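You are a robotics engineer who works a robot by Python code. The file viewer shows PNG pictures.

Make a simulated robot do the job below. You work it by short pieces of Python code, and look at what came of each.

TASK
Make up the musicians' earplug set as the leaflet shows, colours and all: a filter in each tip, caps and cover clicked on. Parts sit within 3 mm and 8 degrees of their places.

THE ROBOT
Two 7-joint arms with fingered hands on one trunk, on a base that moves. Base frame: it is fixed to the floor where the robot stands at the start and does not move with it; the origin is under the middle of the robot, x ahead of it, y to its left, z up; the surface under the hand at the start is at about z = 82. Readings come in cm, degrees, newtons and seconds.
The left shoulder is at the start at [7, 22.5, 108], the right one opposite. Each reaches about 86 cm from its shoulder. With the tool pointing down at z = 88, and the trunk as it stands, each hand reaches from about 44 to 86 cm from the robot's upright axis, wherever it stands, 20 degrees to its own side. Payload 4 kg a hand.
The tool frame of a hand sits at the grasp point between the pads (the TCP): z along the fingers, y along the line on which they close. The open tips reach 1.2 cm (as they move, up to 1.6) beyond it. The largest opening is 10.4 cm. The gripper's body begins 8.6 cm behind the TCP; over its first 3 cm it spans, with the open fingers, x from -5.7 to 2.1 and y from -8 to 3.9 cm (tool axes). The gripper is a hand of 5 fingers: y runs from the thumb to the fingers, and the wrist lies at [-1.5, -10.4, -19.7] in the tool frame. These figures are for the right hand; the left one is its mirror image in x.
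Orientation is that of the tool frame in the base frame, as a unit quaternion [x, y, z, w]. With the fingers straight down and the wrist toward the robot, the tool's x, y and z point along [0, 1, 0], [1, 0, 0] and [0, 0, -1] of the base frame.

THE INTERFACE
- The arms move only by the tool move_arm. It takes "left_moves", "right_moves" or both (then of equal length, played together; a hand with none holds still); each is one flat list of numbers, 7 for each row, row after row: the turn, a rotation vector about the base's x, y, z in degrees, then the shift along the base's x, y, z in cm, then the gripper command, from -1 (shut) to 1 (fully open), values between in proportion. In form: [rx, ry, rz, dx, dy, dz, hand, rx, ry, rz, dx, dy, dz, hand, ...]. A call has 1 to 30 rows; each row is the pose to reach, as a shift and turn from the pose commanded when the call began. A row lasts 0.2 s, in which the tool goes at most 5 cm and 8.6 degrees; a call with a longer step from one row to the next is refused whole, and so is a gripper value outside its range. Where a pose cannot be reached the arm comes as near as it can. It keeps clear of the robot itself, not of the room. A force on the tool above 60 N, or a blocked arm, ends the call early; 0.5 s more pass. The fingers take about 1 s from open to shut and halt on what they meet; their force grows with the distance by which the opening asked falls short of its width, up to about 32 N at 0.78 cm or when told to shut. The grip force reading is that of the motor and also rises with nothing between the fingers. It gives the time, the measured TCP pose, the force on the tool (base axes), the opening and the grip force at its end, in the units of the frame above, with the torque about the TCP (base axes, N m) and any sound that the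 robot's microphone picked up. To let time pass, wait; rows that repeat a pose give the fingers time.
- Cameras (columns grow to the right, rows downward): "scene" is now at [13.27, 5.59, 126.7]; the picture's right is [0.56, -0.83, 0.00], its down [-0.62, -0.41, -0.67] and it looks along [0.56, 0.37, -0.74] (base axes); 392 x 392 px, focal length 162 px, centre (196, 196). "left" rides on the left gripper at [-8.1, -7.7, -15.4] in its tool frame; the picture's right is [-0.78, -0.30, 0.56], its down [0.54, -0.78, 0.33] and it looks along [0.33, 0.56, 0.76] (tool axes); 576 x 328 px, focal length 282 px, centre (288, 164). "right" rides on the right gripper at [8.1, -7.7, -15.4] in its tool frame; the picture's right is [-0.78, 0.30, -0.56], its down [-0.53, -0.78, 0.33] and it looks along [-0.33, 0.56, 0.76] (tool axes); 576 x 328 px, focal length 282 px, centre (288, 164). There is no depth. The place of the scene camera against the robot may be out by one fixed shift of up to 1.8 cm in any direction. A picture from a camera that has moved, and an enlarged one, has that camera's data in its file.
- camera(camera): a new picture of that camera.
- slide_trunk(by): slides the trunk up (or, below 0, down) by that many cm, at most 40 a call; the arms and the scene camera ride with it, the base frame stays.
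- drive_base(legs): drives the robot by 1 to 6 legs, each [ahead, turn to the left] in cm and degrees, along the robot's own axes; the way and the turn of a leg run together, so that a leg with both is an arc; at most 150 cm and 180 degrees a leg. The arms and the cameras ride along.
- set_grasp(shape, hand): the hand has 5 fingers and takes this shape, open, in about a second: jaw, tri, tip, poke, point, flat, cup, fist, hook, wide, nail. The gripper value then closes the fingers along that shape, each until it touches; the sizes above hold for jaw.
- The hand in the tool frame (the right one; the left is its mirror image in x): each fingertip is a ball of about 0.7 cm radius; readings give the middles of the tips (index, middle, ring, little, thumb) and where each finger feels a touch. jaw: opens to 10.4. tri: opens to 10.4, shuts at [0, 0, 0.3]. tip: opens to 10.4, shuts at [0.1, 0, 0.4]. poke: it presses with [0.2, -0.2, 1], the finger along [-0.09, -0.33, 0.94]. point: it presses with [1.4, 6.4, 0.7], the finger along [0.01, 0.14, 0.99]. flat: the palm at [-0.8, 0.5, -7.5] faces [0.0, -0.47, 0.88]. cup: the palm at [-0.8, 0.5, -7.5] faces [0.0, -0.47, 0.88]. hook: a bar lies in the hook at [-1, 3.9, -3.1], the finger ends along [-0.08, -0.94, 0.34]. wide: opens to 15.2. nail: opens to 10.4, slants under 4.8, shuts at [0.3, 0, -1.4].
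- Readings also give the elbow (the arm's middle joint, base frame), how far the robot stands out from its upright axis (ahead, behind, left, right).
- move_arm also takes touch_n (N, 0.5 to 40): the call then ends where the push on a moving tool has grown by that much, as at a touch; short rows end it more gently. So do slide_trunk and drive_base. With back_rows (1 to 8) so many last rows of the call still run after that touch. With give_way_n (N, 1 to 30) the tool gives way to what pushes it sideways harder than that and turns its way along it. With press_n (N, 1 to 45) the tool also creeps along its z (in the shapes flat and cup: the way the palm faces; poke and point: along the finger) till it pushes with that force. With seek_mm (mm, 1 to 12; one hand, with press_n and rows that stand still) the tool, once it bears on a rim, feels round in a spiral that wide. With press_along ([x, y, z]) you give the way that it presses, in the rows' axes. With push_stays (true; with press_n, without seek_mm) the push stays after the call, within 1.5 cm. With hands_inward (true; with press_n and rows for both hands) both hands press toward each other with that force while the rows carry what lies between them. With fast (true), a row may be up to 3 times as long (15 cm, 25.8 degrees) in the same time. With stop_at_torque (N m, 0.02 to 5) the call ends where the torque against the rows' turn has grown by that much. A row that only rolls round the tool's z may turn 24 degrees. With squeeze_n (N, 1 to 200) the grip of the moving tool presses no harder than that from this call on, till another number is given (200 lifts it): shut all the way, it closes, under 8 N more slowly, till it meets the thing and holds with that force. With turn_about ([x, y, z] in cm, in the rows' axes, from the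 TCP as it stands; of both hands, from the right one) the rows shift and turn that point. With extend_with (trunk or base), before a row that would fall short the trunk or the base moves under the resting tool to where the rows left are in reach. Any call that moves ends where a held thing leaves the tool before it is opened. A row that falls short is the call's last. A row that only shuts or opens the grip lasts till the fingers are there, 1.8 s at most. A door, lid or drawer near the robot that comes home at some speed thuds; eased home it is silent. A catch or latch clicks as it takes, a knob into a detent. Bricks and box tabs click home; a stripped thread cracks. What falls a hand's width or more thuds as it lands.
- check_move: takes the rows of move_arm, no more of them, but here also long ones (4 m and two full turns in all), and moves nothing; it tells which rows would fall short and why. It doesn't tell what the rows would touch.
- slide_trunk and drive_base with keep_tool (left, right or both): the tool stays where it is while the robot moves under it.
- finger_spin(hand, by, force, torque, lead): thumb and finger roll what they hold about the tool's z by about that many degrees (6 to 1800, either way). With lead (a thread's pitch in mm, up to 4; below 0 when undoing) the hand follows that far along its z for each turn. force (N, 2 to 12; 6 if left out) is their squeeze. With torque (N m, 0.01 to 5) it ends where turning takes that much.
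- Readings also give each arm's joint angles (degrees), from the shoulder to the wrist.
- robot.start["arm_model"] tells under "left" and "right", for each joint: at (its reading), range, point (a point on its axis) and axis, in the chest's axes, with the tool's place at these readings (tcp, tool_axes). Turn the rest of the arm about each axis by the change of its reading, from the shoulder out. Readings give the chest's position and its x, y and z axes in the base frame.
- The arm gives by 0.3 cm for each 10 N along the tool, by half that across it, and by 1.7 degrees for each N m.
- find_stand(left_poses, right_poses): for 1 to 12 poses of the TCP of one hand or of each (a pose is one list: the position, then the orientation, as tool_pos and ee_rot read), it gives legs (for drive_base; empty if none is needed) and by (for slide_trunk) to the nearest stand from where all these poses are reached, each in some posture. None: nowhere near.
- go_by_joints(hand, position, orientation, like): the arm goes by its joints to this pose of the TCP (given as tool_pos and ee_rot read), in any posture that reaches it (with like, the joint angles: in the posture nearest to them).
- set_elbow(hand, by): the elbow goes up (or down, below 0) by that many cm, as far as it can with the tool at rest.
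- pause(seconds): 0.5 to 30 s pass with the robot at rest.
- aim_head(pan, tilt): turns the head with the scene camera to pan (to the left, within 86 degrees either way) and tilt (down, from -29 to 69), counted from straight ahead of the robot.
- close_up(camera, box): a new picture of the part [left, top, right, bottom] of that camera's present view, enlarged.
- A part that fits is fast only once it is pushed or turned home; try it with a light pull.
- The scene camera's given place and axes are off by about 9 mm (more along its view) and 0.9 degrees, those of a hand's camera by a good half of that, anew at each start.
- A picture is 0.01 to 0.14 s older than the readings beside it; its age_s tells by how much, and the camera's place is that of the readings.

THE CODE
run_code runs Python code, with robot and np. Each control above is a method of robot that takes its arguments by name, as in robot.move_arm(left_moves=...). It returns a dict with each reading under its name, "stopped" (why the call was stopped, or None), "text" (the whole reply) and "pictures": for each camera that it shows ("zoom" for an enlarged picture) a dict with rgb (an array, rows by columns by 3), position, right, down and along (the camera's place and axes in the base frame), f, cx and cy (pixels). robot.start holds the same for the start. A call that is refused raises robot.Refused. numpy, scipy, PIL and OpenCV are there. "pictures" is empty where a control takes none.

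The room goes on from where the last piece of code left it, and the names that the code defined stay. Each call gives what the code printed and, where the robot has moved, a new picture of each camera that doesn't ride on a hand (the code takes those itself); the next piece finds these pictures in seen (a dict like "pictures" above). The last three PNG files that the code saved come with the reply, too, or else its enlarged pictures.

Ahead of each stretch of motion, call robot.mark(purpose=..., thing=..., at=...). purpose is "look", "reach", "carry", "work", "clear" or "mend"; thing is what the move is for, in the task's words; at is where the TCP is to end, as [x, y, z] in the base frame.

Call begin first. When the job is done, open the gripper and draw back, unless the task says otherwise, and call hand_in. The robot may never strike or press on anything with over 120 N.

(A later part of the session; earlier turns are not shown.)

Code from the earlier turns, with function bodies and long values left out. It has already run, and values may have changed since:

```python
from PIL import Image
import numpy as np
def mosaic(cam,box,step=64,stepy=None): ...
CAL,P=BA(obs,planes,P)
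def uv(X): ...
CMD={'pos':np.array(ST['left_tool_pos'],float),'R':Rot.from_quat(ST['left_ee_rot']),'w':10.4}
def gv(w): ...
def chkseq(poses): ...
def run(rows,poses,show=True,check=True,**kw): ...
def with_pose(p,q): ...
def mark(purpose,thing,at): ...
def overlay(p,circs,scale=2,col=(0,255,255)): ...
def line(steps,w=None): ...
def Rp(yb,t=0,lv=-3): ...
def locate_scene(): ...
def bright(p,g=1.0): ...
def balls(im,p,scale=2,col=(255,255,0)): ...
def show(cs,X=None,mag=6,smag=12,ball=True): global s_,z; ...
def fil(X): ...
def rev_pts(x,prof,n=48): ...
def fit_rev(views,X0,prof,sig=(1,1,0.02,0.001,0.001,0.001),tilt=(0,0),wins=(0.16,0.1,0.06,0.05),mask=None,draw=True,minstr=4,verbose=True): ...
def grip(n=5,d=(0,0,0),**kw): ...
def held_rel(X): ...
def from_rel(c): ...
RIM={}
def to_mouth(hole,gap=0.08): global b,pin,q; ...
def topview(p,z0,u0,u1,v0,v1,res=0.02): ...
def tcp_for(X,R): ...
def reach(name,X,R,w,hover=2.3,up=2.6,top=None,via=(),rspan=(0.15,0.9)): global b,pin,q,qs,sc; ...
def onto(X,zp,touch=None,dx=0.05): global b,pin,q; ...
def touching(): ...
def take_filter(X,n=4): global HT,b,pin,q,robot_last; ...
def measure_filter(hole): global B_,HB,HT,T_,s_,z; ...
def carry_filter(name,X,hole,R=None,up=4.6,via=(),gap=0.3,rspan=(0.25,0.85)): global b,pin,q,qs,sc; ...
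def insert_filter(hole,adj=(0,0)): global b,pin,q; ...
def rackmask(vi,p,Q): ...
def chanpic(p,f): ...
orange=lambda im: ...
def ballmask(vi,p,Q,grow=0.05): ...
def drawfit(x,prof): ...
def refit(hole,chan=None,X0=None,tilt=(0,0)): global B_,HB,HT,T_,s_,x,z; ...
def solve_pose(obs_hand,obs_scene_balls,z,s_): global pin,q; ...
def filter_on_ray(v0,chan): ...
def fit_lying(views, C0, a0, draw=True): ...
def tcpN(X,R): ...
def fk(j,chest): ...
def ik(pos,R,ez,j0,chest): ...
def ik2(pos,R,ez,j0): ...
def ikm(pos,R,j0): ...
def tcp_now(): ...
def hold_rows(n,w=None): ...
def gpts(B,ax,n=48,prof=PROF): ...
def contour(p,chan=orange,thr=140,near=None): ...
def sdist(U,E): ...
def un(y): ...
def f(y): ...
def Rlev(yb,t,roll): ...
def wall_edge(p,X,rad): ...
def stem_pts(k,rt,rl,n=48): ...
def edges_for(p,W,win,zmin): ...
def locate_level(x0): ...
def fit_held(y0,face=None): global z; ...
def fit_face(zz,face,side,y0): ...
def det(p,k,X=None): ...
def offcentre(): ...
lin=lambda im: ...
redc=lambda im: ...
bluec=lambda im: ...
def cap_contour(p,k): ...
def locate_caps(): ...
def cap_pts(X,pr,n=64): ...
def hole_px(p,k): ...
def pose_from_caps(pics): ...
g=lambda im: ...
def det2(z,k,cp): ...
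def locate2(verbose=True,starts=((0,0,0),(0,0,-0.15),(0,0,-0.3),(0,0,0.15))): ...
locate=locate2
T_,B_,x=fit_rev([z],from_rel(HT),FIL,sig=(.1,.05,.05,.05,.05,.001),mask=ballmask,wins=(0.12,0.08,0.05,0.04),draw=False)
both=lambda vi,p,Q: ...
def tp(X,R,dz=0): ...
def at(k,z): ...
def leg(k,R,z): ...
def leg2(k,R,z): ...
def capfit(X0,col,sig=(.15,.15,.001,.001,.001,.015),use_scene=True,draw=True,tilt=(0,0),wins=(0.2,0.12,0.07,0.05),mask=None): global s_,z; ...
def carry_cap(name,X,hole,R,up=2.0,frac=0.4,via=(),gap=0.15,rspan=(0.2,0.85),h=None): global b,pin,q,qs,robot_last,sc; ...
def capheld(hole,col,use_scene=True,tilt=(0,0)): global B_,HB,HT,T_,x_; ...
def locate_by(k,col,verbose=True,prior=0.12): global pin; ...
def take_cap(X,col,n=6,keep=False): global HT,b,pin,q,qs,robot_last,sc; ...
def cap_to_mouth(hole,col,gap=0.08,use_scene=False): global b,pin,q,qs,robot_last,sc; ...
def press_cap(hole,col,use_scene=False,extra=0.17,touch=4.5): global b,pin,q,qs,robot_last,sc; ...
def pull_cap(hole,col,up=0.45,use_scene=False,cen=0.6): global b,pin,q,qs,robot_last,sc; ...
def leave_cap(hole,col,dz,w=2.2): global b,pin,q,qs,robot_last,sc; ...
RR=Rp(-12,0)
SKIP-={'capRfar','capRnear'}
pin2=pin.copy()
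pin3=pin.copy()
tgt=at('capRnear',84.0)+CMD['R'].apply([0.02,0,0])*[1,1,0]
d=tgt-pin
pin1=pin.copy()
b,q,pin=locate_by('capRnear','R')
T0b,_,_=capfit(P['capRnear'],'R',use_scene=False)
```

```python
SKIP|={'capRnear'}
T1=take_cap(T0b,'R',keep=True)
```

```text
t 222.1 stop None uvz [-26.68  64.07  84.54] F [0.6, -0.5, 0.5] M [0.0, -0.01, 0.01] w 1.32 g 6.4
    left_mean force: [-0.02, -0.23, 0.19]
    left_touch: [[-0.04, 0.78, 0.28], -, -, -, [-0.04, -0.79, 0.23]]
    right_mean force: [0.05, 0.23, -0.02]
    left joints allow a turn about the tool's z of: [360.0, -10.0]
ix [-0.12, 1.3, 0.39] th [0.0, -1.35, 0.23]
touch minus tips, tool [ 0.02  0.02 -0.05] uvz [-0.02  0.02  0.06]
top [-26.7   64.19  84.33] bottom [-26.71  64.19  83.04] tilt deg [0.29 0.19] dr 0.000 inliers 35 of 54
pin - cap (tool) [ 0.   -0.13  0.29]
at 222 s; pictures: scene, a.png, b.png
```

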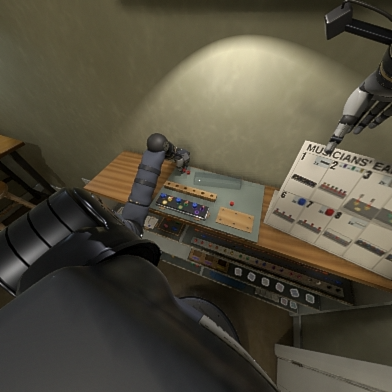

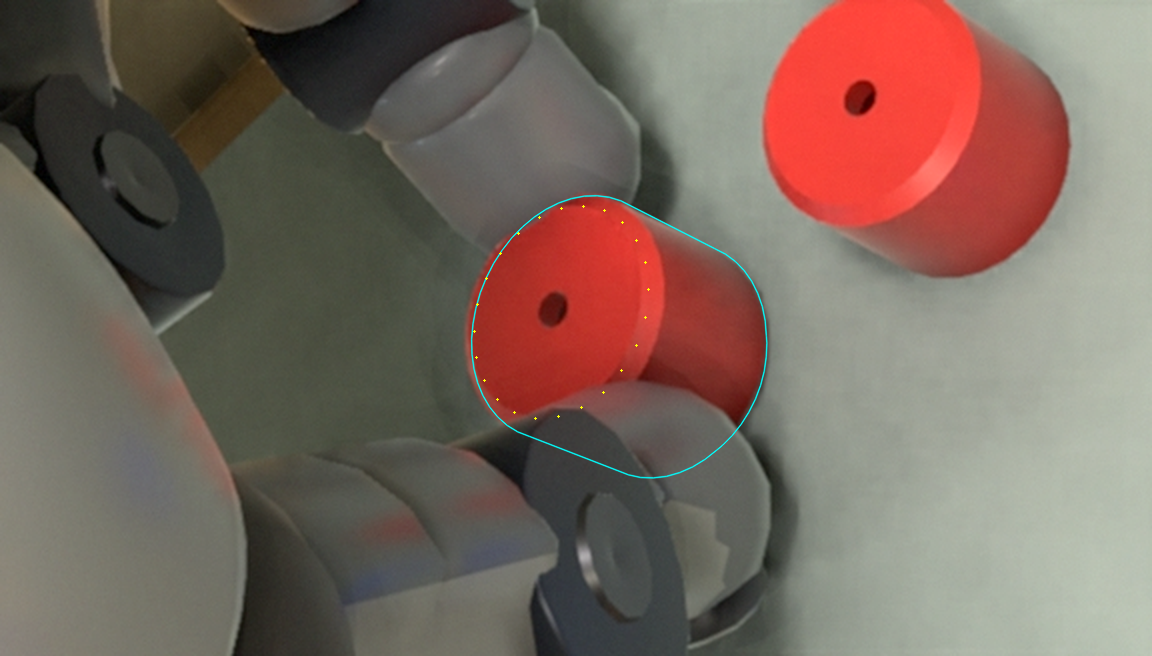

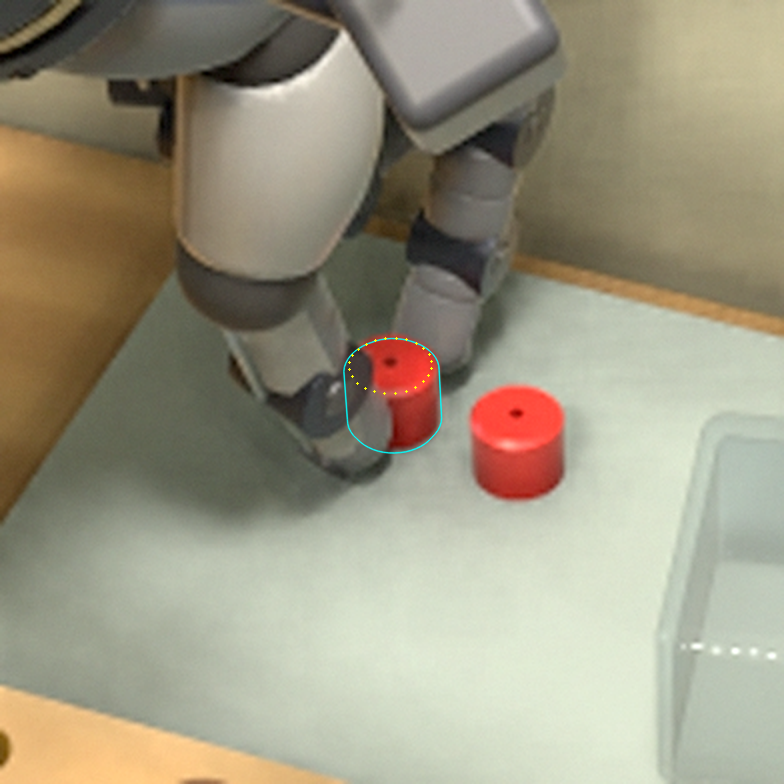

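```python
SKIP|={'capRfar'}
carry_cap('red cap',T1,'h2',Rp(-48,0),up=2.2,frac=0.35,rspan=(0.2,0.85))
capheld('h2','R',use_scene=True)
```

```text
t 225.0 stop None uvz [-24.37  45.31  88.22] F [-0.1, -0.4, 0.6] M [-0.04, -0.02, 0.01] w 1.33 g 5.9
    left_touch: [[0.0, 0.75, 0.3], -, -, -, [0.02, -0.71, 0.19]]
    left joints allow a turn about the tool's z of: [260.0, -40.0]
ix [-0.12, 1.3, 0.39] th [0.0, -1.35, 0.23]
touch minus tips, tool [ 0.07  0.05 -0.07] uvz [-0.02  0.08  0.07]
marks ['R2', 'L3', 'R3', 'ringY', 'ringG', 'ringP', 'b1', 'r4', 'r5', 'r6'] rms px 0.19 corr [ 0.13 -0.07  0.02] [-0.04 -0.    0.03] pinch uvz [-24.5   45.39  87.83]
scene marks 13 [-0.   -0.01  0.   -0.02 -0.02  0.02]
top [-24.42  45.47  88.19] bottom [-24.41  45.45  86.9 ] tilt deg [-0.5   0.51] dr 0.000 inliers 90 of 98
bottom to rim [-0.08 -0.07 -0.62] pin - cap (tool) [ 0.   -0.13  0.35]
at 225 s; pictures: scene, a.png, b.png
```

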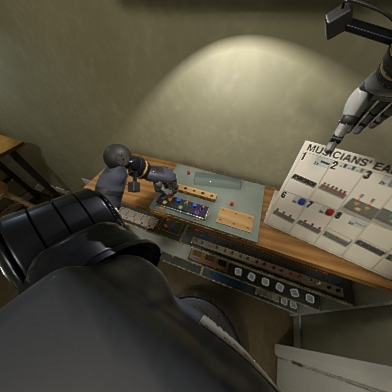

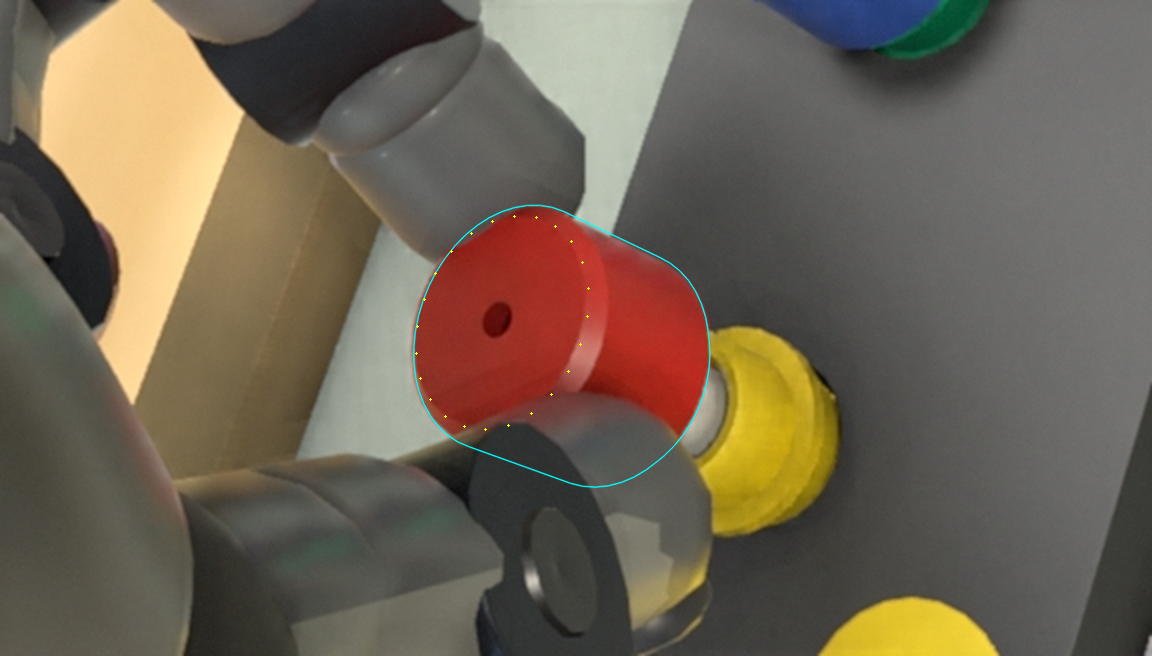

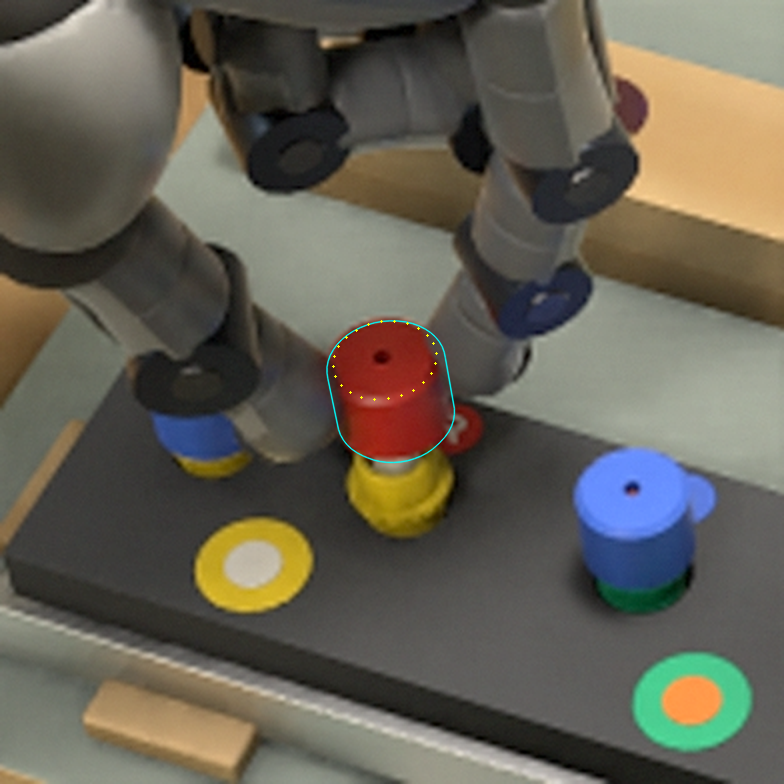

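```python
mark('carry','red cap',CMD['pos']+(RIM['h2']-B_)+[0,0,0.08])
cap_to_mouth('h2','R',use_scene=True)
e=RIM['h2']-B_
if np.linalg.norm(e[:2])<0.15: print('snap',press_cap('h2','R',use_scene=True,extra=0.24))
```

```text
marks ['R2', 'L3', 'R3', 'ringY', 'ringG', 'ringP', 'b1', 'r4', 'r5', 'r6'] rms px 0.38 corr [-0.05  0.13 -0.07] [-0.04  0.01  0.03] pinch uvz [-24.58  45.26  87.31]
scene marks 14 [-0.   -0.01  0.01 -0.02 -0.02  0.02]
top [-24.49  45.29  87.71] bottom [-24.48  45.29  86.42] tilt deg [-0.47  0.1 ] dr 0.000 inliers 91 of 98
bottom to rim [-0.    0.09 -0.14] pin - cap (tool) [ 0.03 -0.11  0.4 ]
t 227.3 stop None uvz [-24.45  45.25  86.8 ] F [0.2, 0.5, 3.7] M [0.03, 0.01, 0.01] w 1.34 g 5.8
    left_touch: [[-0.12, 0.73, 0.28], -, -, -, [0.01, -0.68, 0.17]]
    left joints allow a turn about the tool's z of: [260.0, -40.0]
    heard: snap
moved uvz [ 0.07  0.07 -0.99]
ix [-0.12, 1.3, 0.39] th [0.03, -1.26, 0.19]
marks ['R2', 'L3', 'R3', 'ringY', 'ringG', 'ringP', 'r4', 'r5', 'r6'] rms px 0.27 corr [-0.04 -0.05  0.07] [0.02 0.01 0.06] pinch uvz [-24.56  45.33  86.33]
scene marks 13 [-0.   -0.01  0.01 -0.02 -0.02  0.02]
top [-24.46  45.42  86.83] bottom [-24.45  45.41  85.54] tilt deg [-0.41  0.09] dr 0.000 inliers 87 of 97
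bottom to rim [-0.03 -0.03  0.74] pin - cap (tool) [ 0.   -0.16  0.49]
snap True
at 227 s; pictures: scene, a.png, b.png
```

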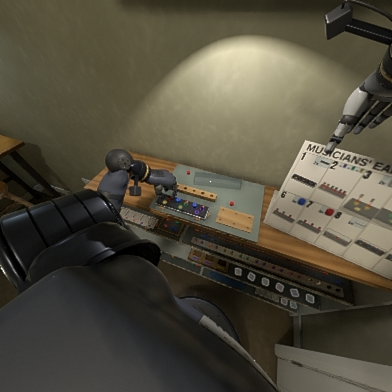

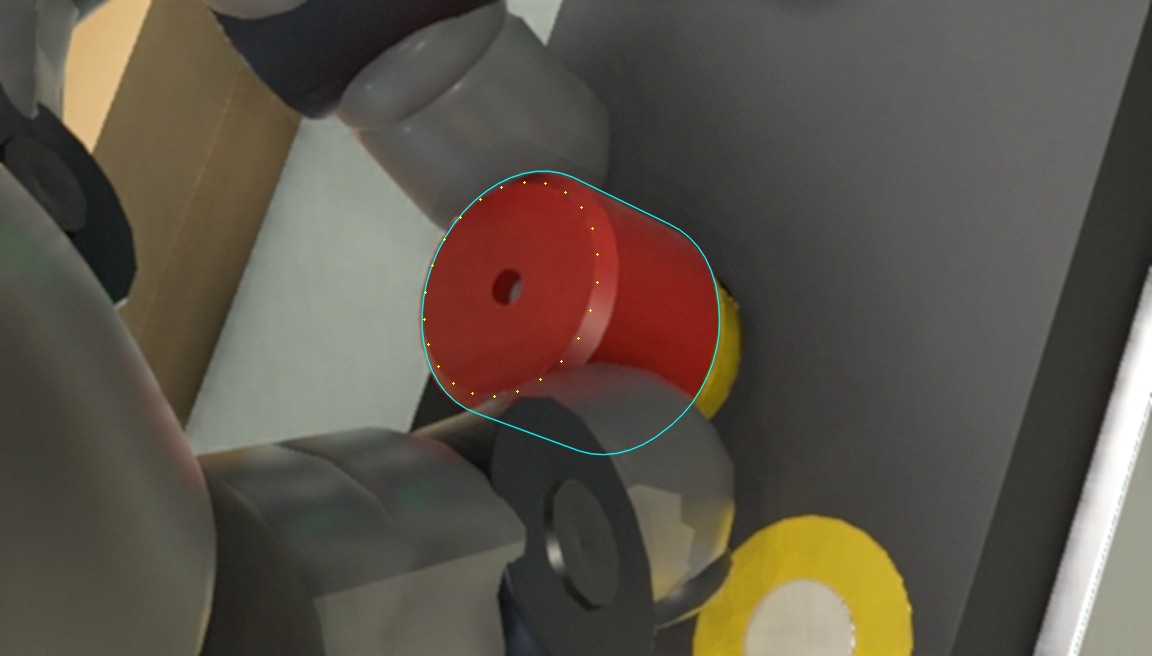

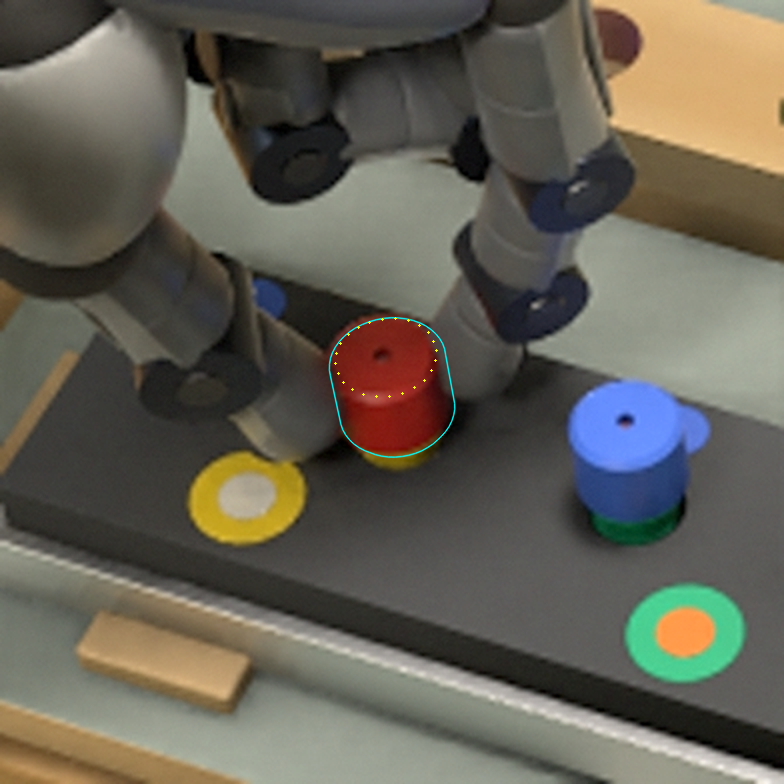

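```python
pull_cap('h2','R',up=0.55,use_scene=True)
```

```text
t 227.9 stop None uvz [-24.5   45.22  87.21] F [1.2, 0.9, 0.0] M [0.02, 0.0, 0.02] w 1.34 g 6.4
    left_touch: [[-0.06, 0.78, 0.33], -, -, -, [-0.01, -0.64, 0.24]]
    left joints allow a turn about the tool's z of: [260.0, -40.0]
marks ['R2', 'L3', 'R3', 'ringY', 'ringG', 'ringP', 'r4', 'r5', 'r6'] rms px 0.29 corr [ 0.11 -0.01 -0.01] [-0.02 -0.01 -0.01] pinch uvz [-24.58  45.33  86.76]
scene marks 13 [ 0.   -0.01  0.   -0.02 -0.03  0.02]
top [-24.49  45.33  87.25] bottom [-24.48  45.32  85.96] tilt deg [-0.46  0.4 ] dr 0.000 inliers 90 of 96
bottom to rim [-0.    0.06  0.32] pin - cap (tool) [ 0.06 -0.09  0.49]
at 228 s; pictures: scene, b.png, a.png
```

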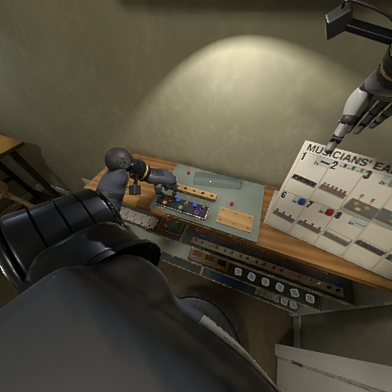

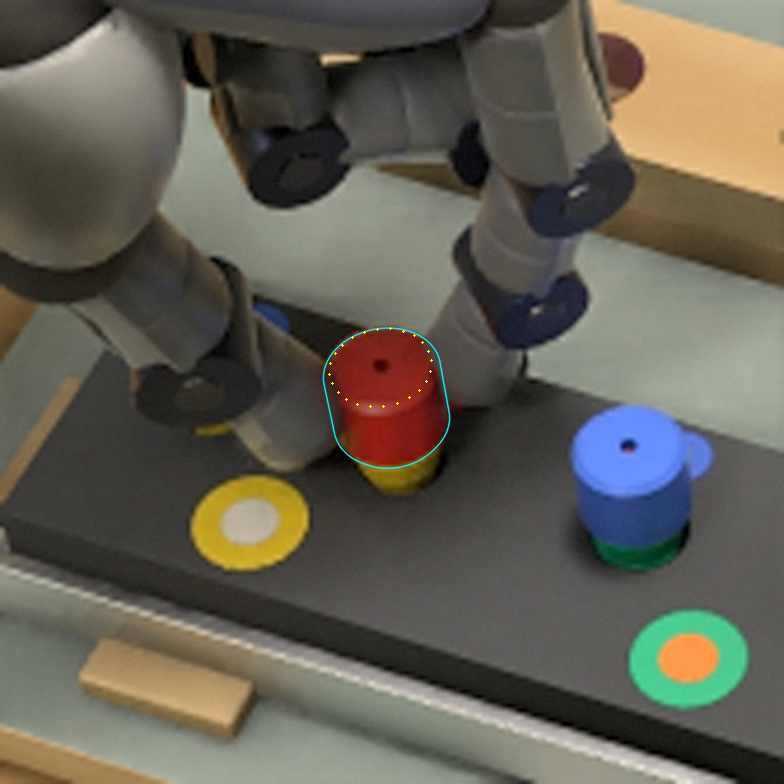

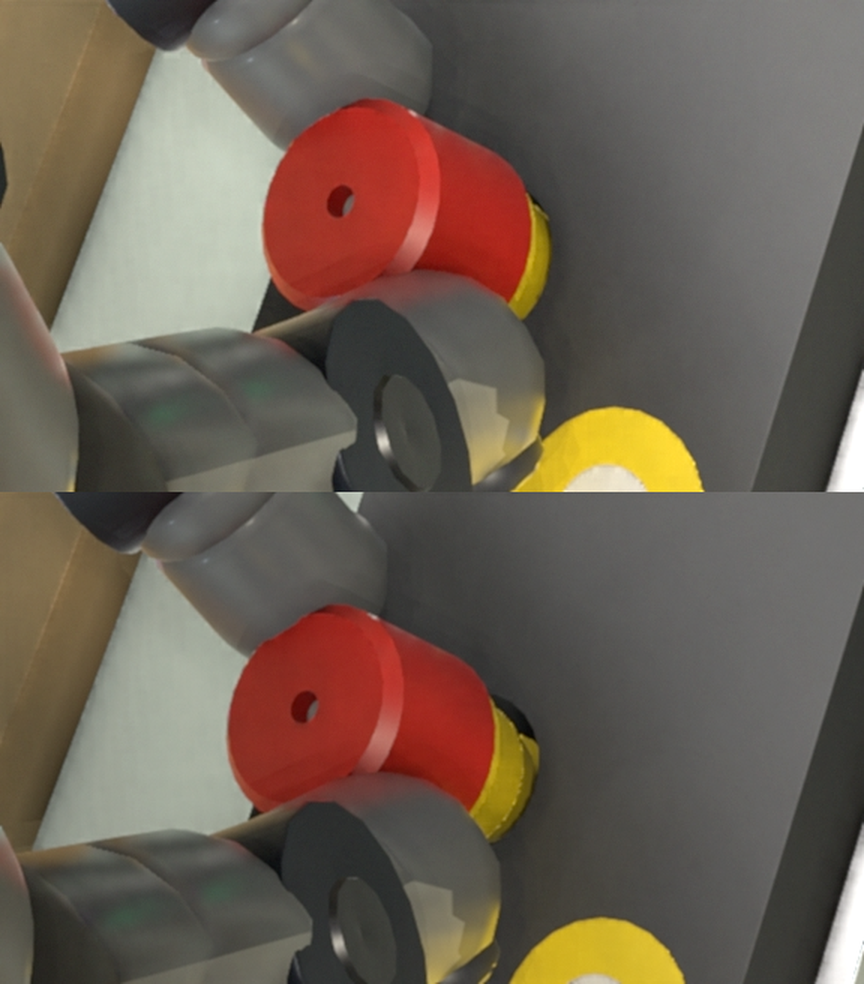

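```python
leave_cap('h2','R',0.38,2.2)
T,B,x=capfit(at('h2',86.9),'R',sig=(.15,.15,.06,.08,.08,.001)); Image.open('b.png').save('c.png')
reach('red cap',at('capRfar',83.99),Rp(-15,0),2.25,up=2.2,hover=2.0,top=CMD['pos'][2]+1.6,rspan=(0.15,0.85))
pin0=pin.copy()
b,q,pin=locate_by('capRfar','R')
T0,B0,x_=capfit(at('capRfar',84.31),'R',use_scene=True)
```

```text
t 228.7 stop None uvz [-24.57  45.29  86.67] F [0.0, -0.7, 0.2] M [0.01, 0.01, 0.04] w 1.34 g 5.6
    left_touch: [[-0.09, 0.85, 0.32], -, -, -, [-0.01, -0.75, 0.18]]
    left joints allow a turn about the tool's z of: [260.0, -40.0]
t 230.0 stop None uvz [-24.58  45.3   86.64] F [-0.2, -0.9, -0.1] M [-0.01, -0.01, 0.06] w 2.3 g 0.0
    left_mean force: [-0.14, 0.12, 0.74]
    right_mean force: [0.03, 0.08, -0.18]
    left joints allow a turn about the tool's z of: [260.0, -40.0]
ix [-0.02, 1.81, 0.41] th [-0.02, -1.77, 0.28]
marks ['R2', 'L3', 'R3', 'ringY', 'ringG', 'ringP', 'r4', 'r5', 'r6'] rms px 0.29 corr [-0.09  0.02 -0.04] [-0.01 -0.01  0.07] pinch uvz [-24.58  45.33  86.37]
scene marks 13 [ 0.   -0.01  0.   -0.02 -0.03  0.02]
top [-24.49  45.32  86.96] bottom [-24.47  45.29  85.68] tilt deg [-0.55  1.34] dr 0.000 inliers 132 of 134
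t 232.7 stop None uvz [-24.2   63.75  86.43] F [-0.6, 0.1, -0.2] M [-0.02, 0.03, 0.0] w 2.27 g 0.0
    left joints allow a turn about the tool's z of: [360.0, -10.0]
ix [-0.03, 1.95, 0.34] th [-0.02, -1.77, 0.28]
marks ['r4'] rms px 0.02 corr [ 0.03  0.18 -0.  ] [ 0.   -0.01  0.  ] pinch uvz [-24.34  63.88  85.93]
scene marks 15 [-0.   -0.01  0.01 -0.02 -0.02  0.03]
pinch [-24.33  63.89  86.01] by arm [-24.25  63.83  86.03]
top [-24.3   63.88  84.31] bottom [-24.3   63.88  83.02] tilt deg [0. 0.] dr 0.009 inliers 110 of 111
at 233 s; pictures: scene, c.png, a.png, b.png
```

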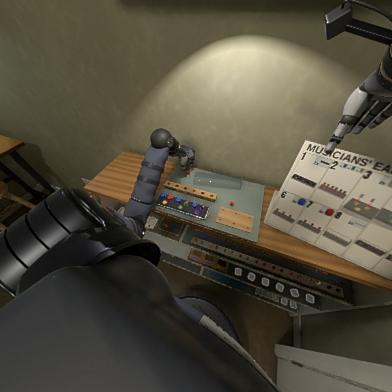

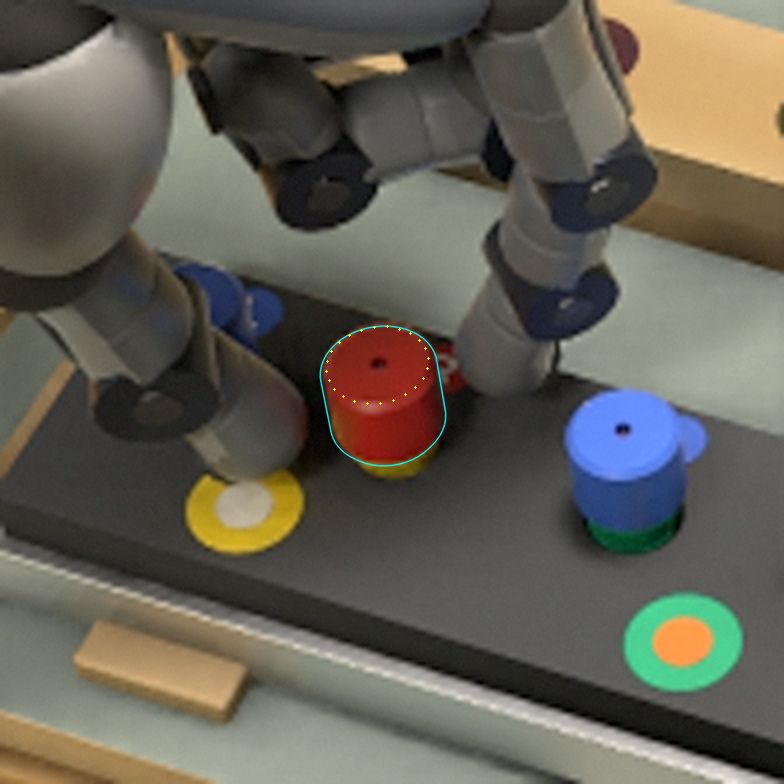

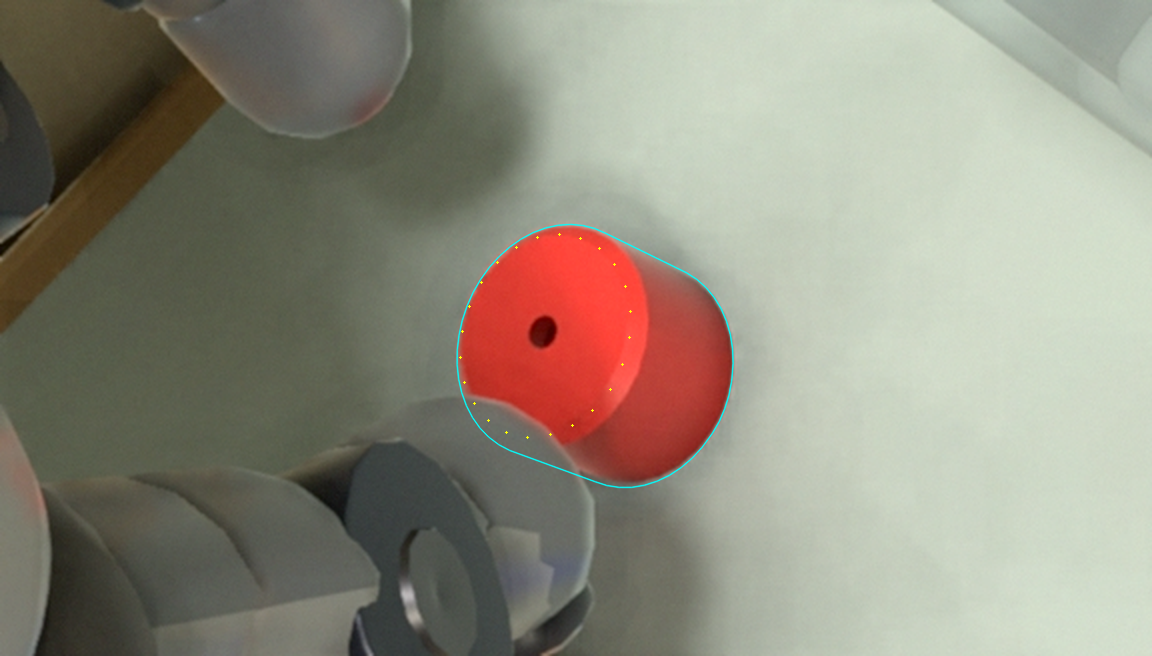

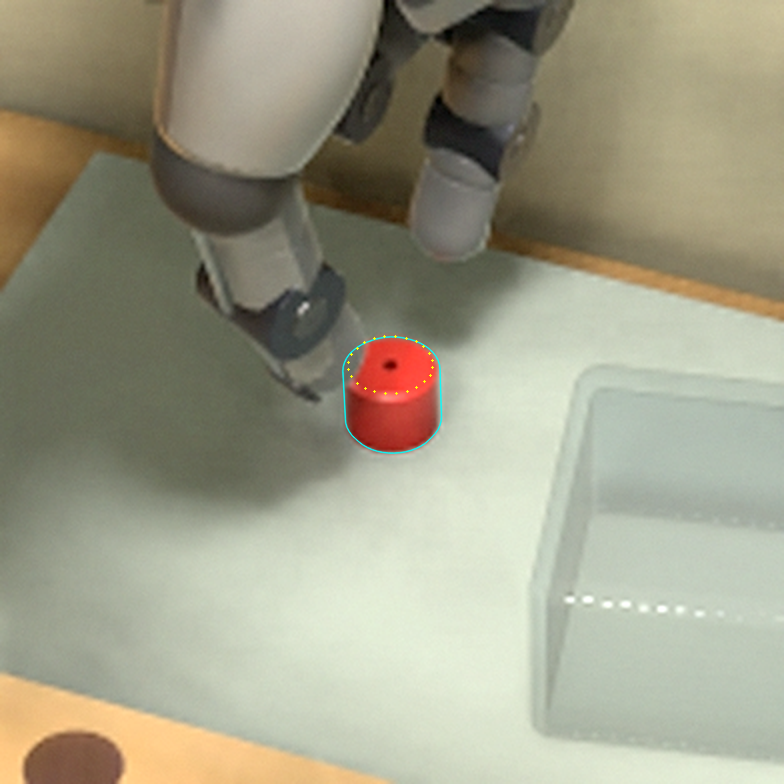

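```python
Lfull=bright(b); Image.fromarray(overlay(Lfull,[])).save('c.png')
tgt=at('capRfar',84.0)+CMD['R'].apply([0.02,0,0])*[1,1,0]; d=tgt-(pin*0.7+pin0*0.3)
robot_last=run(*line([d*[.8,.8,.2],d*[1,1,.55],d*[1,1,.85],d]),touch_n=3)
b,q,pin=locate_by('capRfar','R'); sc,qs=locate_scene()
T0b,_,_=capfit(P['capRfar'],'R',use_scene=False)
off_=CMD['R'].inv().apply(pin-T0b); print('pin - cap (tool)',off_)
if -0.08<off_[0]<0.08 and 0.24<off_[2]<0.45: T1=take_cap(T0b,'R',keep=True)
```

```text
t 234.1 stop None uvz [-24.1   63.87  84.39] F [-0.2, 0.0, 0.3] M [-0.01, 0.05, -0.03] w 2.27 g 0.1
    left joints allow a turn about the tool's z of: [360.0, -10.0]
pinch [-24.27  63.96  84.  ] by arm [-24.14  63.95  83.99]
scene marks 15 [-0.   -0.01  0.01 -0.01 -0.03  0.02]
top [-24.3   63.88  84.31] bottom [-24.3   63.88  83.02] tilt deg [0. 0.] dr 0.004 inliers 58 of 58
pin - cap (tool) [-0.    0.06  0.32]
t 235.4 stop None uvz [-24.13  63.87  84.42] F [-0.8, 0.1, -0.1] M [-0.01, 0.01, -0.01] w 1.37 g 5.8
    left_mean force: [-0.1, 0.33, 0.09]
    left_touch: [[-0.06, 0.69, 0.35], -, -, -, [0.01, -0.71, 0.27]]
    right_mean force: [-0.48, -0.28, -0.07]
    left joints allow a turn about the tool's z of: [360.0, -10.0]
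ix [-0.11, 1.24, 0.35] th [0.02, -1.44, 0.18]
touch minus tips, tool [0.02 0.09 0.04] uvz [ 0.    0.09 -0.04]
top [-24.24  63.9   84.31] bottom [-24.24  63.9   83.02] tilt deg [0.09 0.08] dr 0.000 inliers 35 of 52
pin - cap (tool) [0.05 0.03 0.32]
at 235 s; pictures: scene, c.png, a.png, b.png
```

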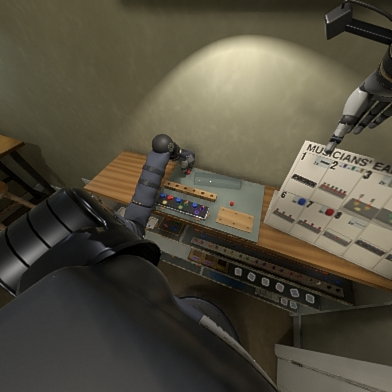

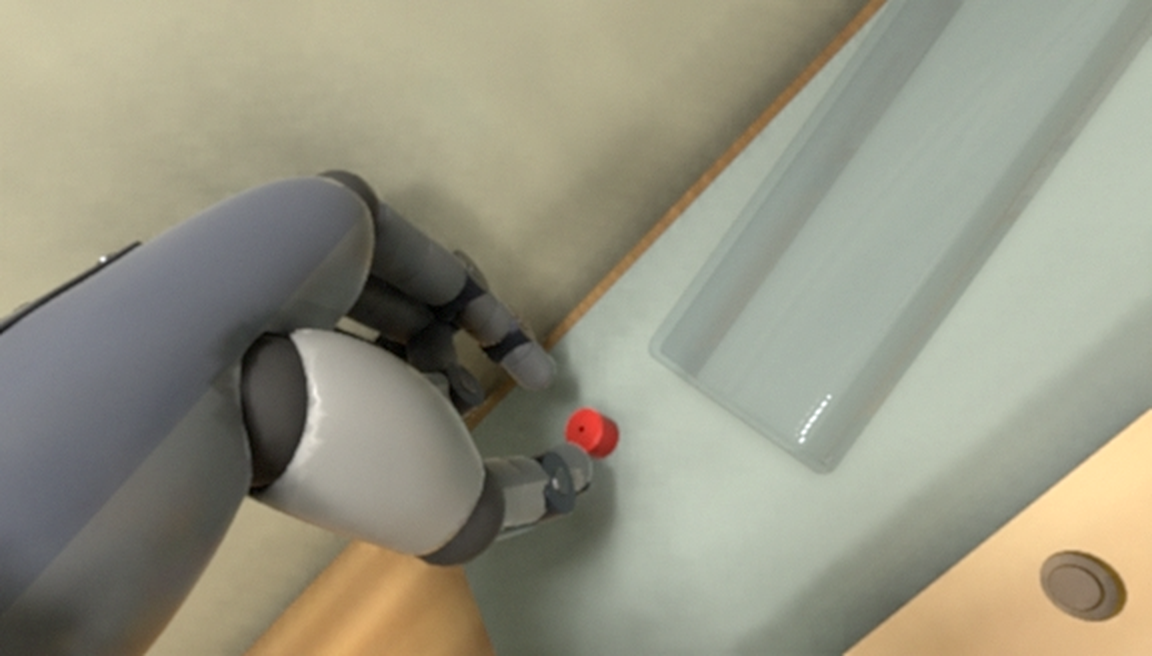

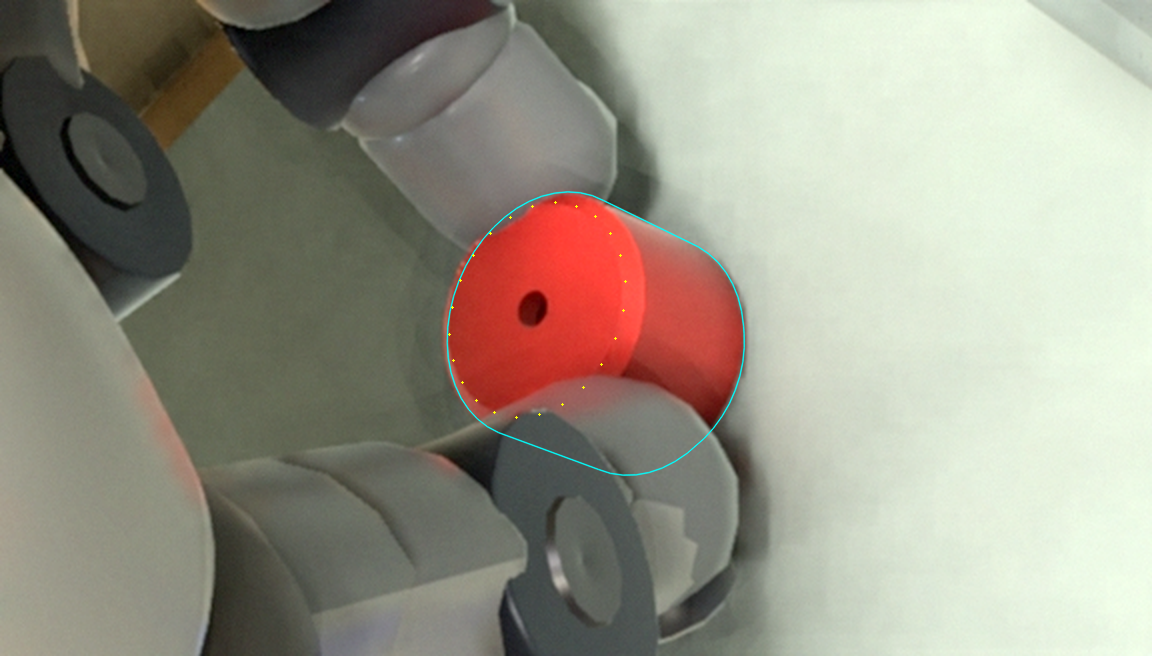

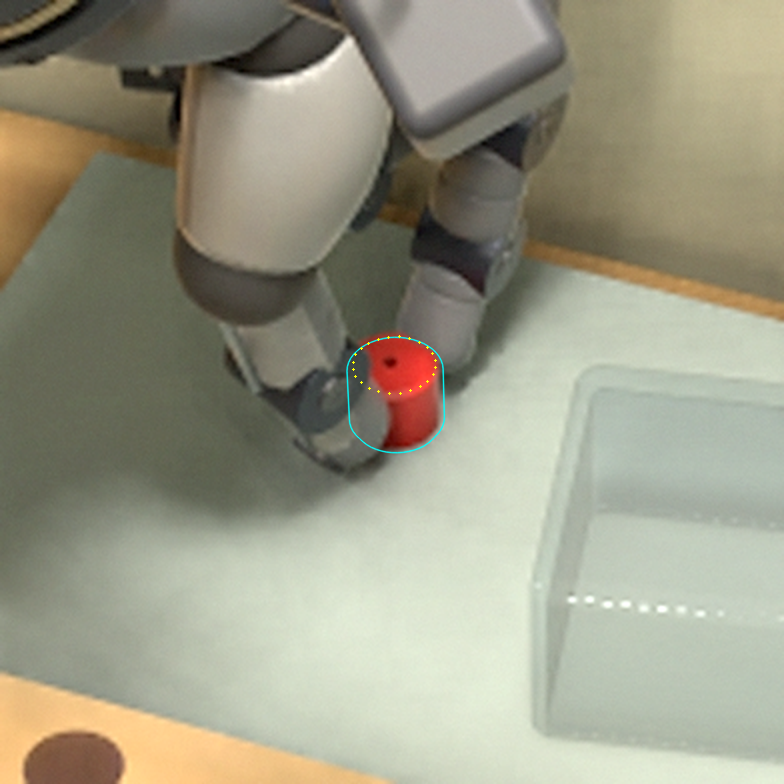

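```python
VC1=with_pose(mosaic('left',[288,0,576,273.35],96,54.67),q)
carry_cap('red cap',T1,'h4',Rp(-48,0),up=2.6,frac=0.3,rspan=(0.2,0.85))
capheld('h4','R',use_scene=True)
```

```text
t 238.3 stop None uvz [-17.81  45.3   88.32] F [0.3, -0.8, -0.1] M [0.04, -0.01, 0.0] w 1.17 g 6.2
    left_touch: [[-0.11, 0.73, 0.47], -, -, -, [0.0, -0.82, 0.24]]
    left joints allow a turn about the tool's z of: [260.0, -20.0]
ix [-0.11, 1.24, 0.35] th [0.01, -1.42, 0.3]
touch minus tips, tool [-0.    0.04  0.03] uvz [ 0.04  0.03 -0.03]
marks ['R1', 'R3', 'ringG', 'ringP', 'b1', 'r2', 'b2', 'r4', 'b4', 'b5', 'r6'] rms px 0.62 corr [ 0.11 -0.02 -0.05] [-0.08 -0.02  0.06] pinch uvz [-17.85  45.33  87.9 ]
scene marks 11 [ 0.   -0.01  0.   -0.02 -0.02  0.02]
top [-17.88  45.26  88.22] bottom [-17.81  45.26  86.93] tilt deg [-2.95 -0.09] dr 0.000 inliers 80 of 96
bottom to rim [-0.03  0.11 -0.65] pin - cap (tool) [0.04 0.05 0.32]
at 238 s; pictures: scene, a.png, b.png
```

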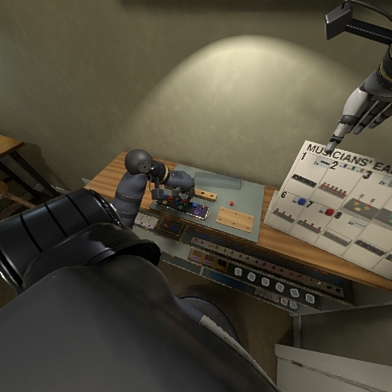

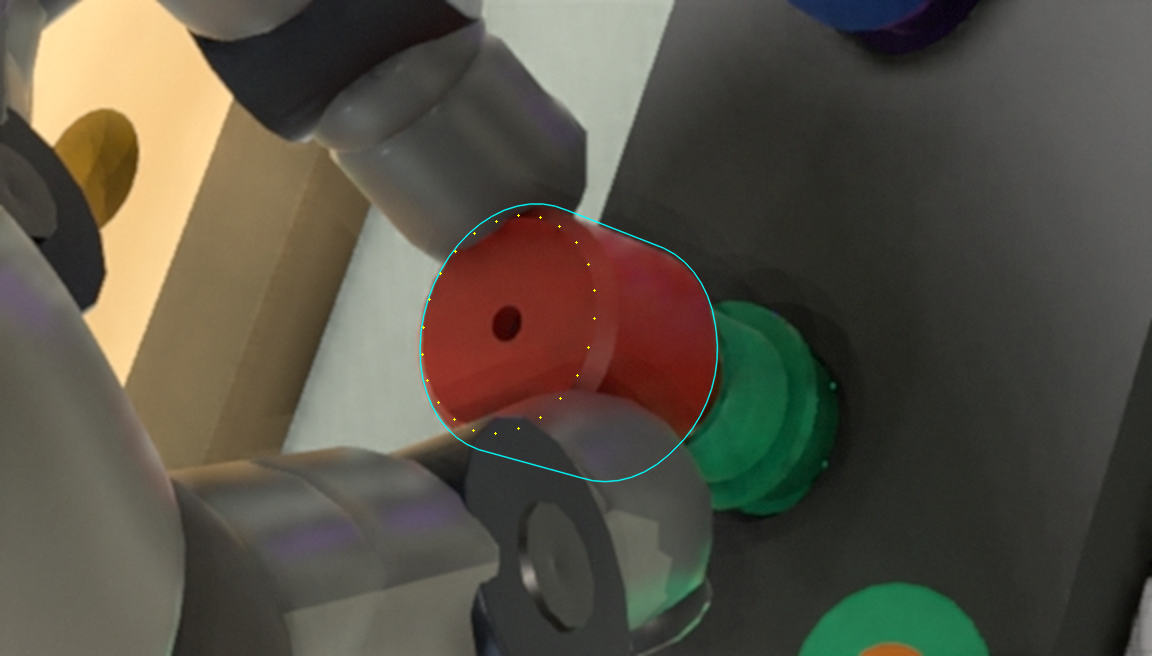

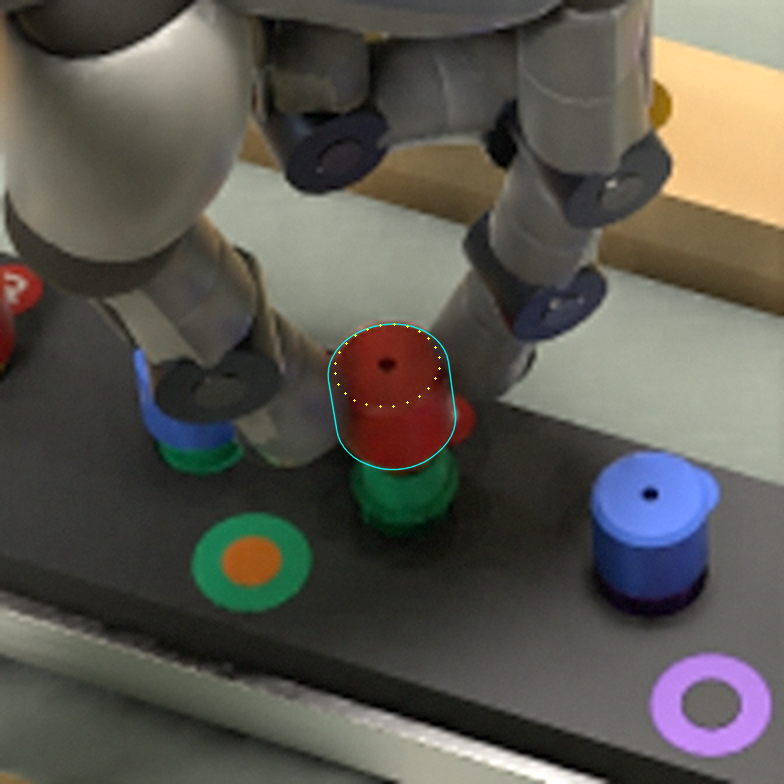

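```python
mark('carry','red cap',CMD['pos']+(RIM['h4']-B_)+[0,0,0.08])
cap_to_mouth('h4','R',use_scene=True)
e=RIM['h4']-B_
if np.linalg.norm(e[:2])<0.15: print('snap',press_cap('h4','R',use_scene=True,extra=0.24))
```

```text
marks ['L3', 'R3', 'ringG', 'ringP', 'b1', 'r2', 'b2', 'b4', 'b5', 'r6'] rms px 0.48 corr [ 0.04  0.1  -0.04] [-0.04 -0.02  0.07] pinch uvz [-17.91  45.48  87.31]
scene marks 11 [ 0.   -0.01 -0.   -0.02 -0.02  0.02]
top [-17.93  45.4   87.64] bottom [-17.87  45.41  86.35] tilt deg [-2.34 -0.22] dr 0.000 inliers 86 of 96
bottom to rim [ 0.03 -0.04 -0.07] pin - cap (tool) [0.05 0.05 0.34]
t 240.6 stop None uvz [-17.83  45.26  86.93] F [0.3, 0.5, 2.8] M [0.04, 0.0, 0.01] w 1.3 g 6.0
    left_touch: [[-0.07, 0.8, 0.3], -, -, -, [0.06, -0.77, 0.22]]
    left joints allow a turn about the tool's z of: [270.0, -20.0]
    heard: snap
moved uvz [ 0.06 -0.14 -0.83]
ix [-0.11, 1.24, 0.35] th [0.13, -1.31, 0.19]
marks ['R3', 'ringG', 'ringP', 'b1', 'r2', 'b2', 'b4', 'r6'] rms px 0.20 corr [ 0.    0.09 -0.04] [ 0.   -0.02  0.04] pinch uvz [-17.9   45.46  86.42]
scene marks 11 [ 0.   -0.01 -0.   -0.02 -0.03  0.01]
top [-17.87  45.45  86.82] bottom [-17.83  45.46  85.53] tilt deg [-1.98 -0.13] dr 0.000 inliers 85 of 96
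bottom to rim [-0.01 -0.09  0.75] pin - cap (tool) [ 0.02 -0.04  0.39]
snap True
at 241 s; pictures: scene, a.png, b.png
```

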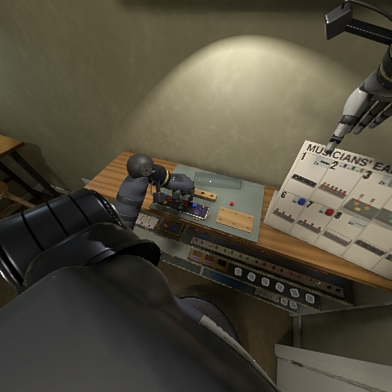

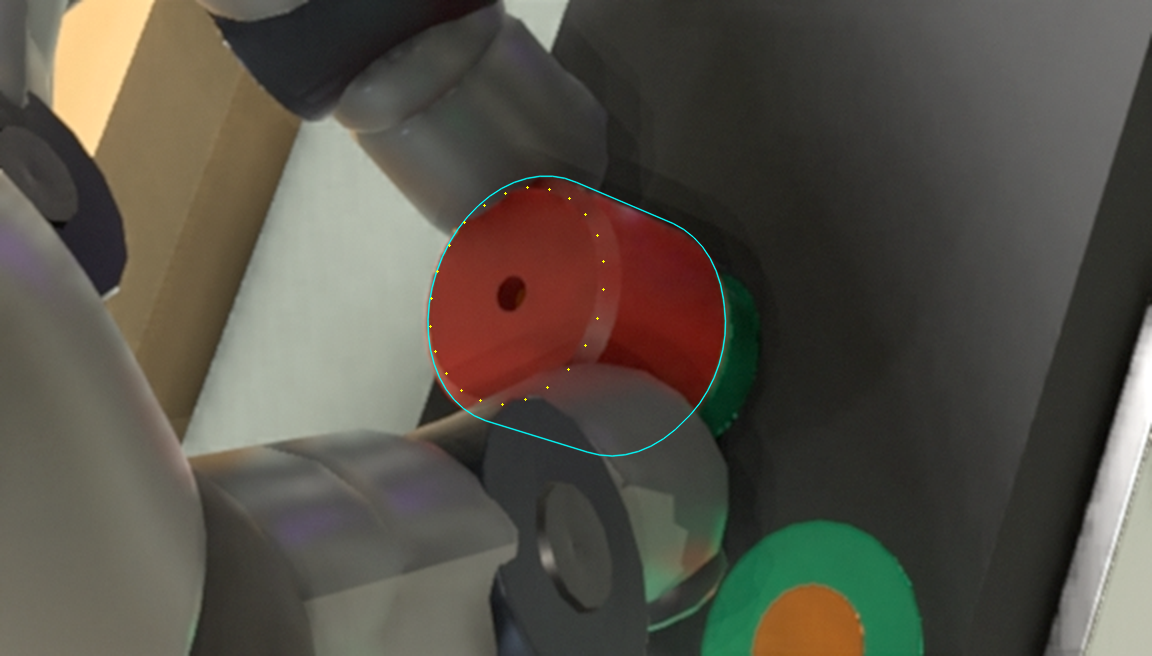

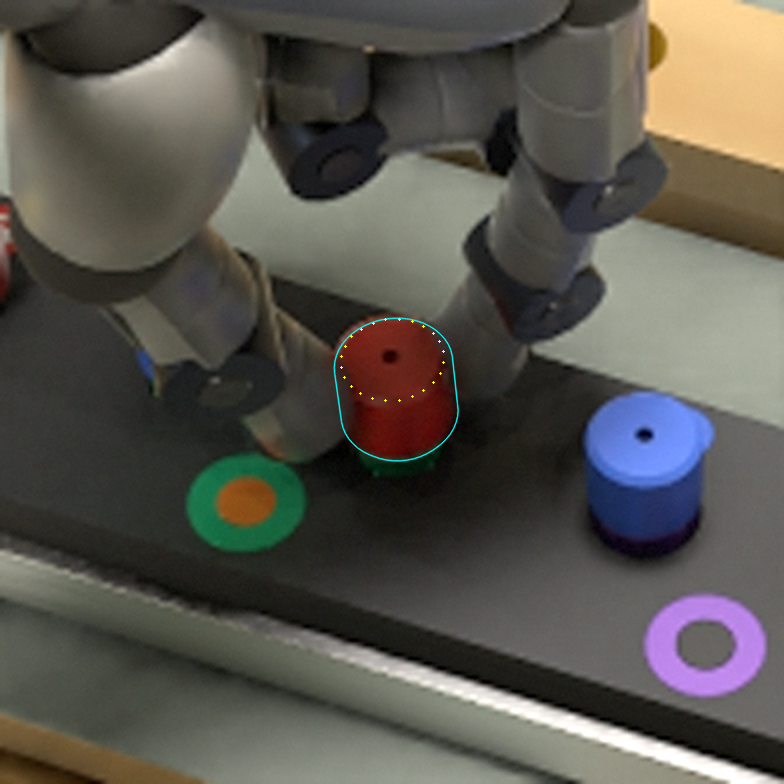

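```python
pull_cap('h4','R',up=0.55,use_scene=True)
print(chkseq([(CMD['pos']+[0,0,2.5],CMD['R'])]+leg('capRmid',Rp(-62,0),84)+leg('h6',Rp(-50,0),86.5)))
```

```text
t 241.3 stop None uvz [-17.83  45.37  87.17] F [-0.1, 0.8, -0.1] M [-0.01, -0.01, 0.02] w 1.31 g 5.7
    left_touch: [[-0.14, 0.8, 0.28], -, -, -, [0.05, -0.84, 0.17]]
    left joints allow a turn about the tool's z of: [270.0, -20.0]
marks ['R3', 'ringG', 'ringP', 'b1', 'r2', 'b2', 'b4', 'r6'] rms px 0.21 corr [0.06 0.08 0.04] [ 0.02  0.01 -0.05] pinch uvz [-17.9   45.45  86.79]
scene marks 11 [ 0.   -0.01  0.   -0.02 -0.03  0.02]
top [-17.87  45.41  87.19] bottom [-17.83  45.39  85.91] tilt deg [-1.9  0.5] dr 0.000 inliers 88 of 96
bottom to rim [-0.01 -0.03  0.37] pin - cap (tool) [ 0.05 -0.01  0.4 ]
every row is in reach
at 241 s; pictures: scene, b.png, a.png
```

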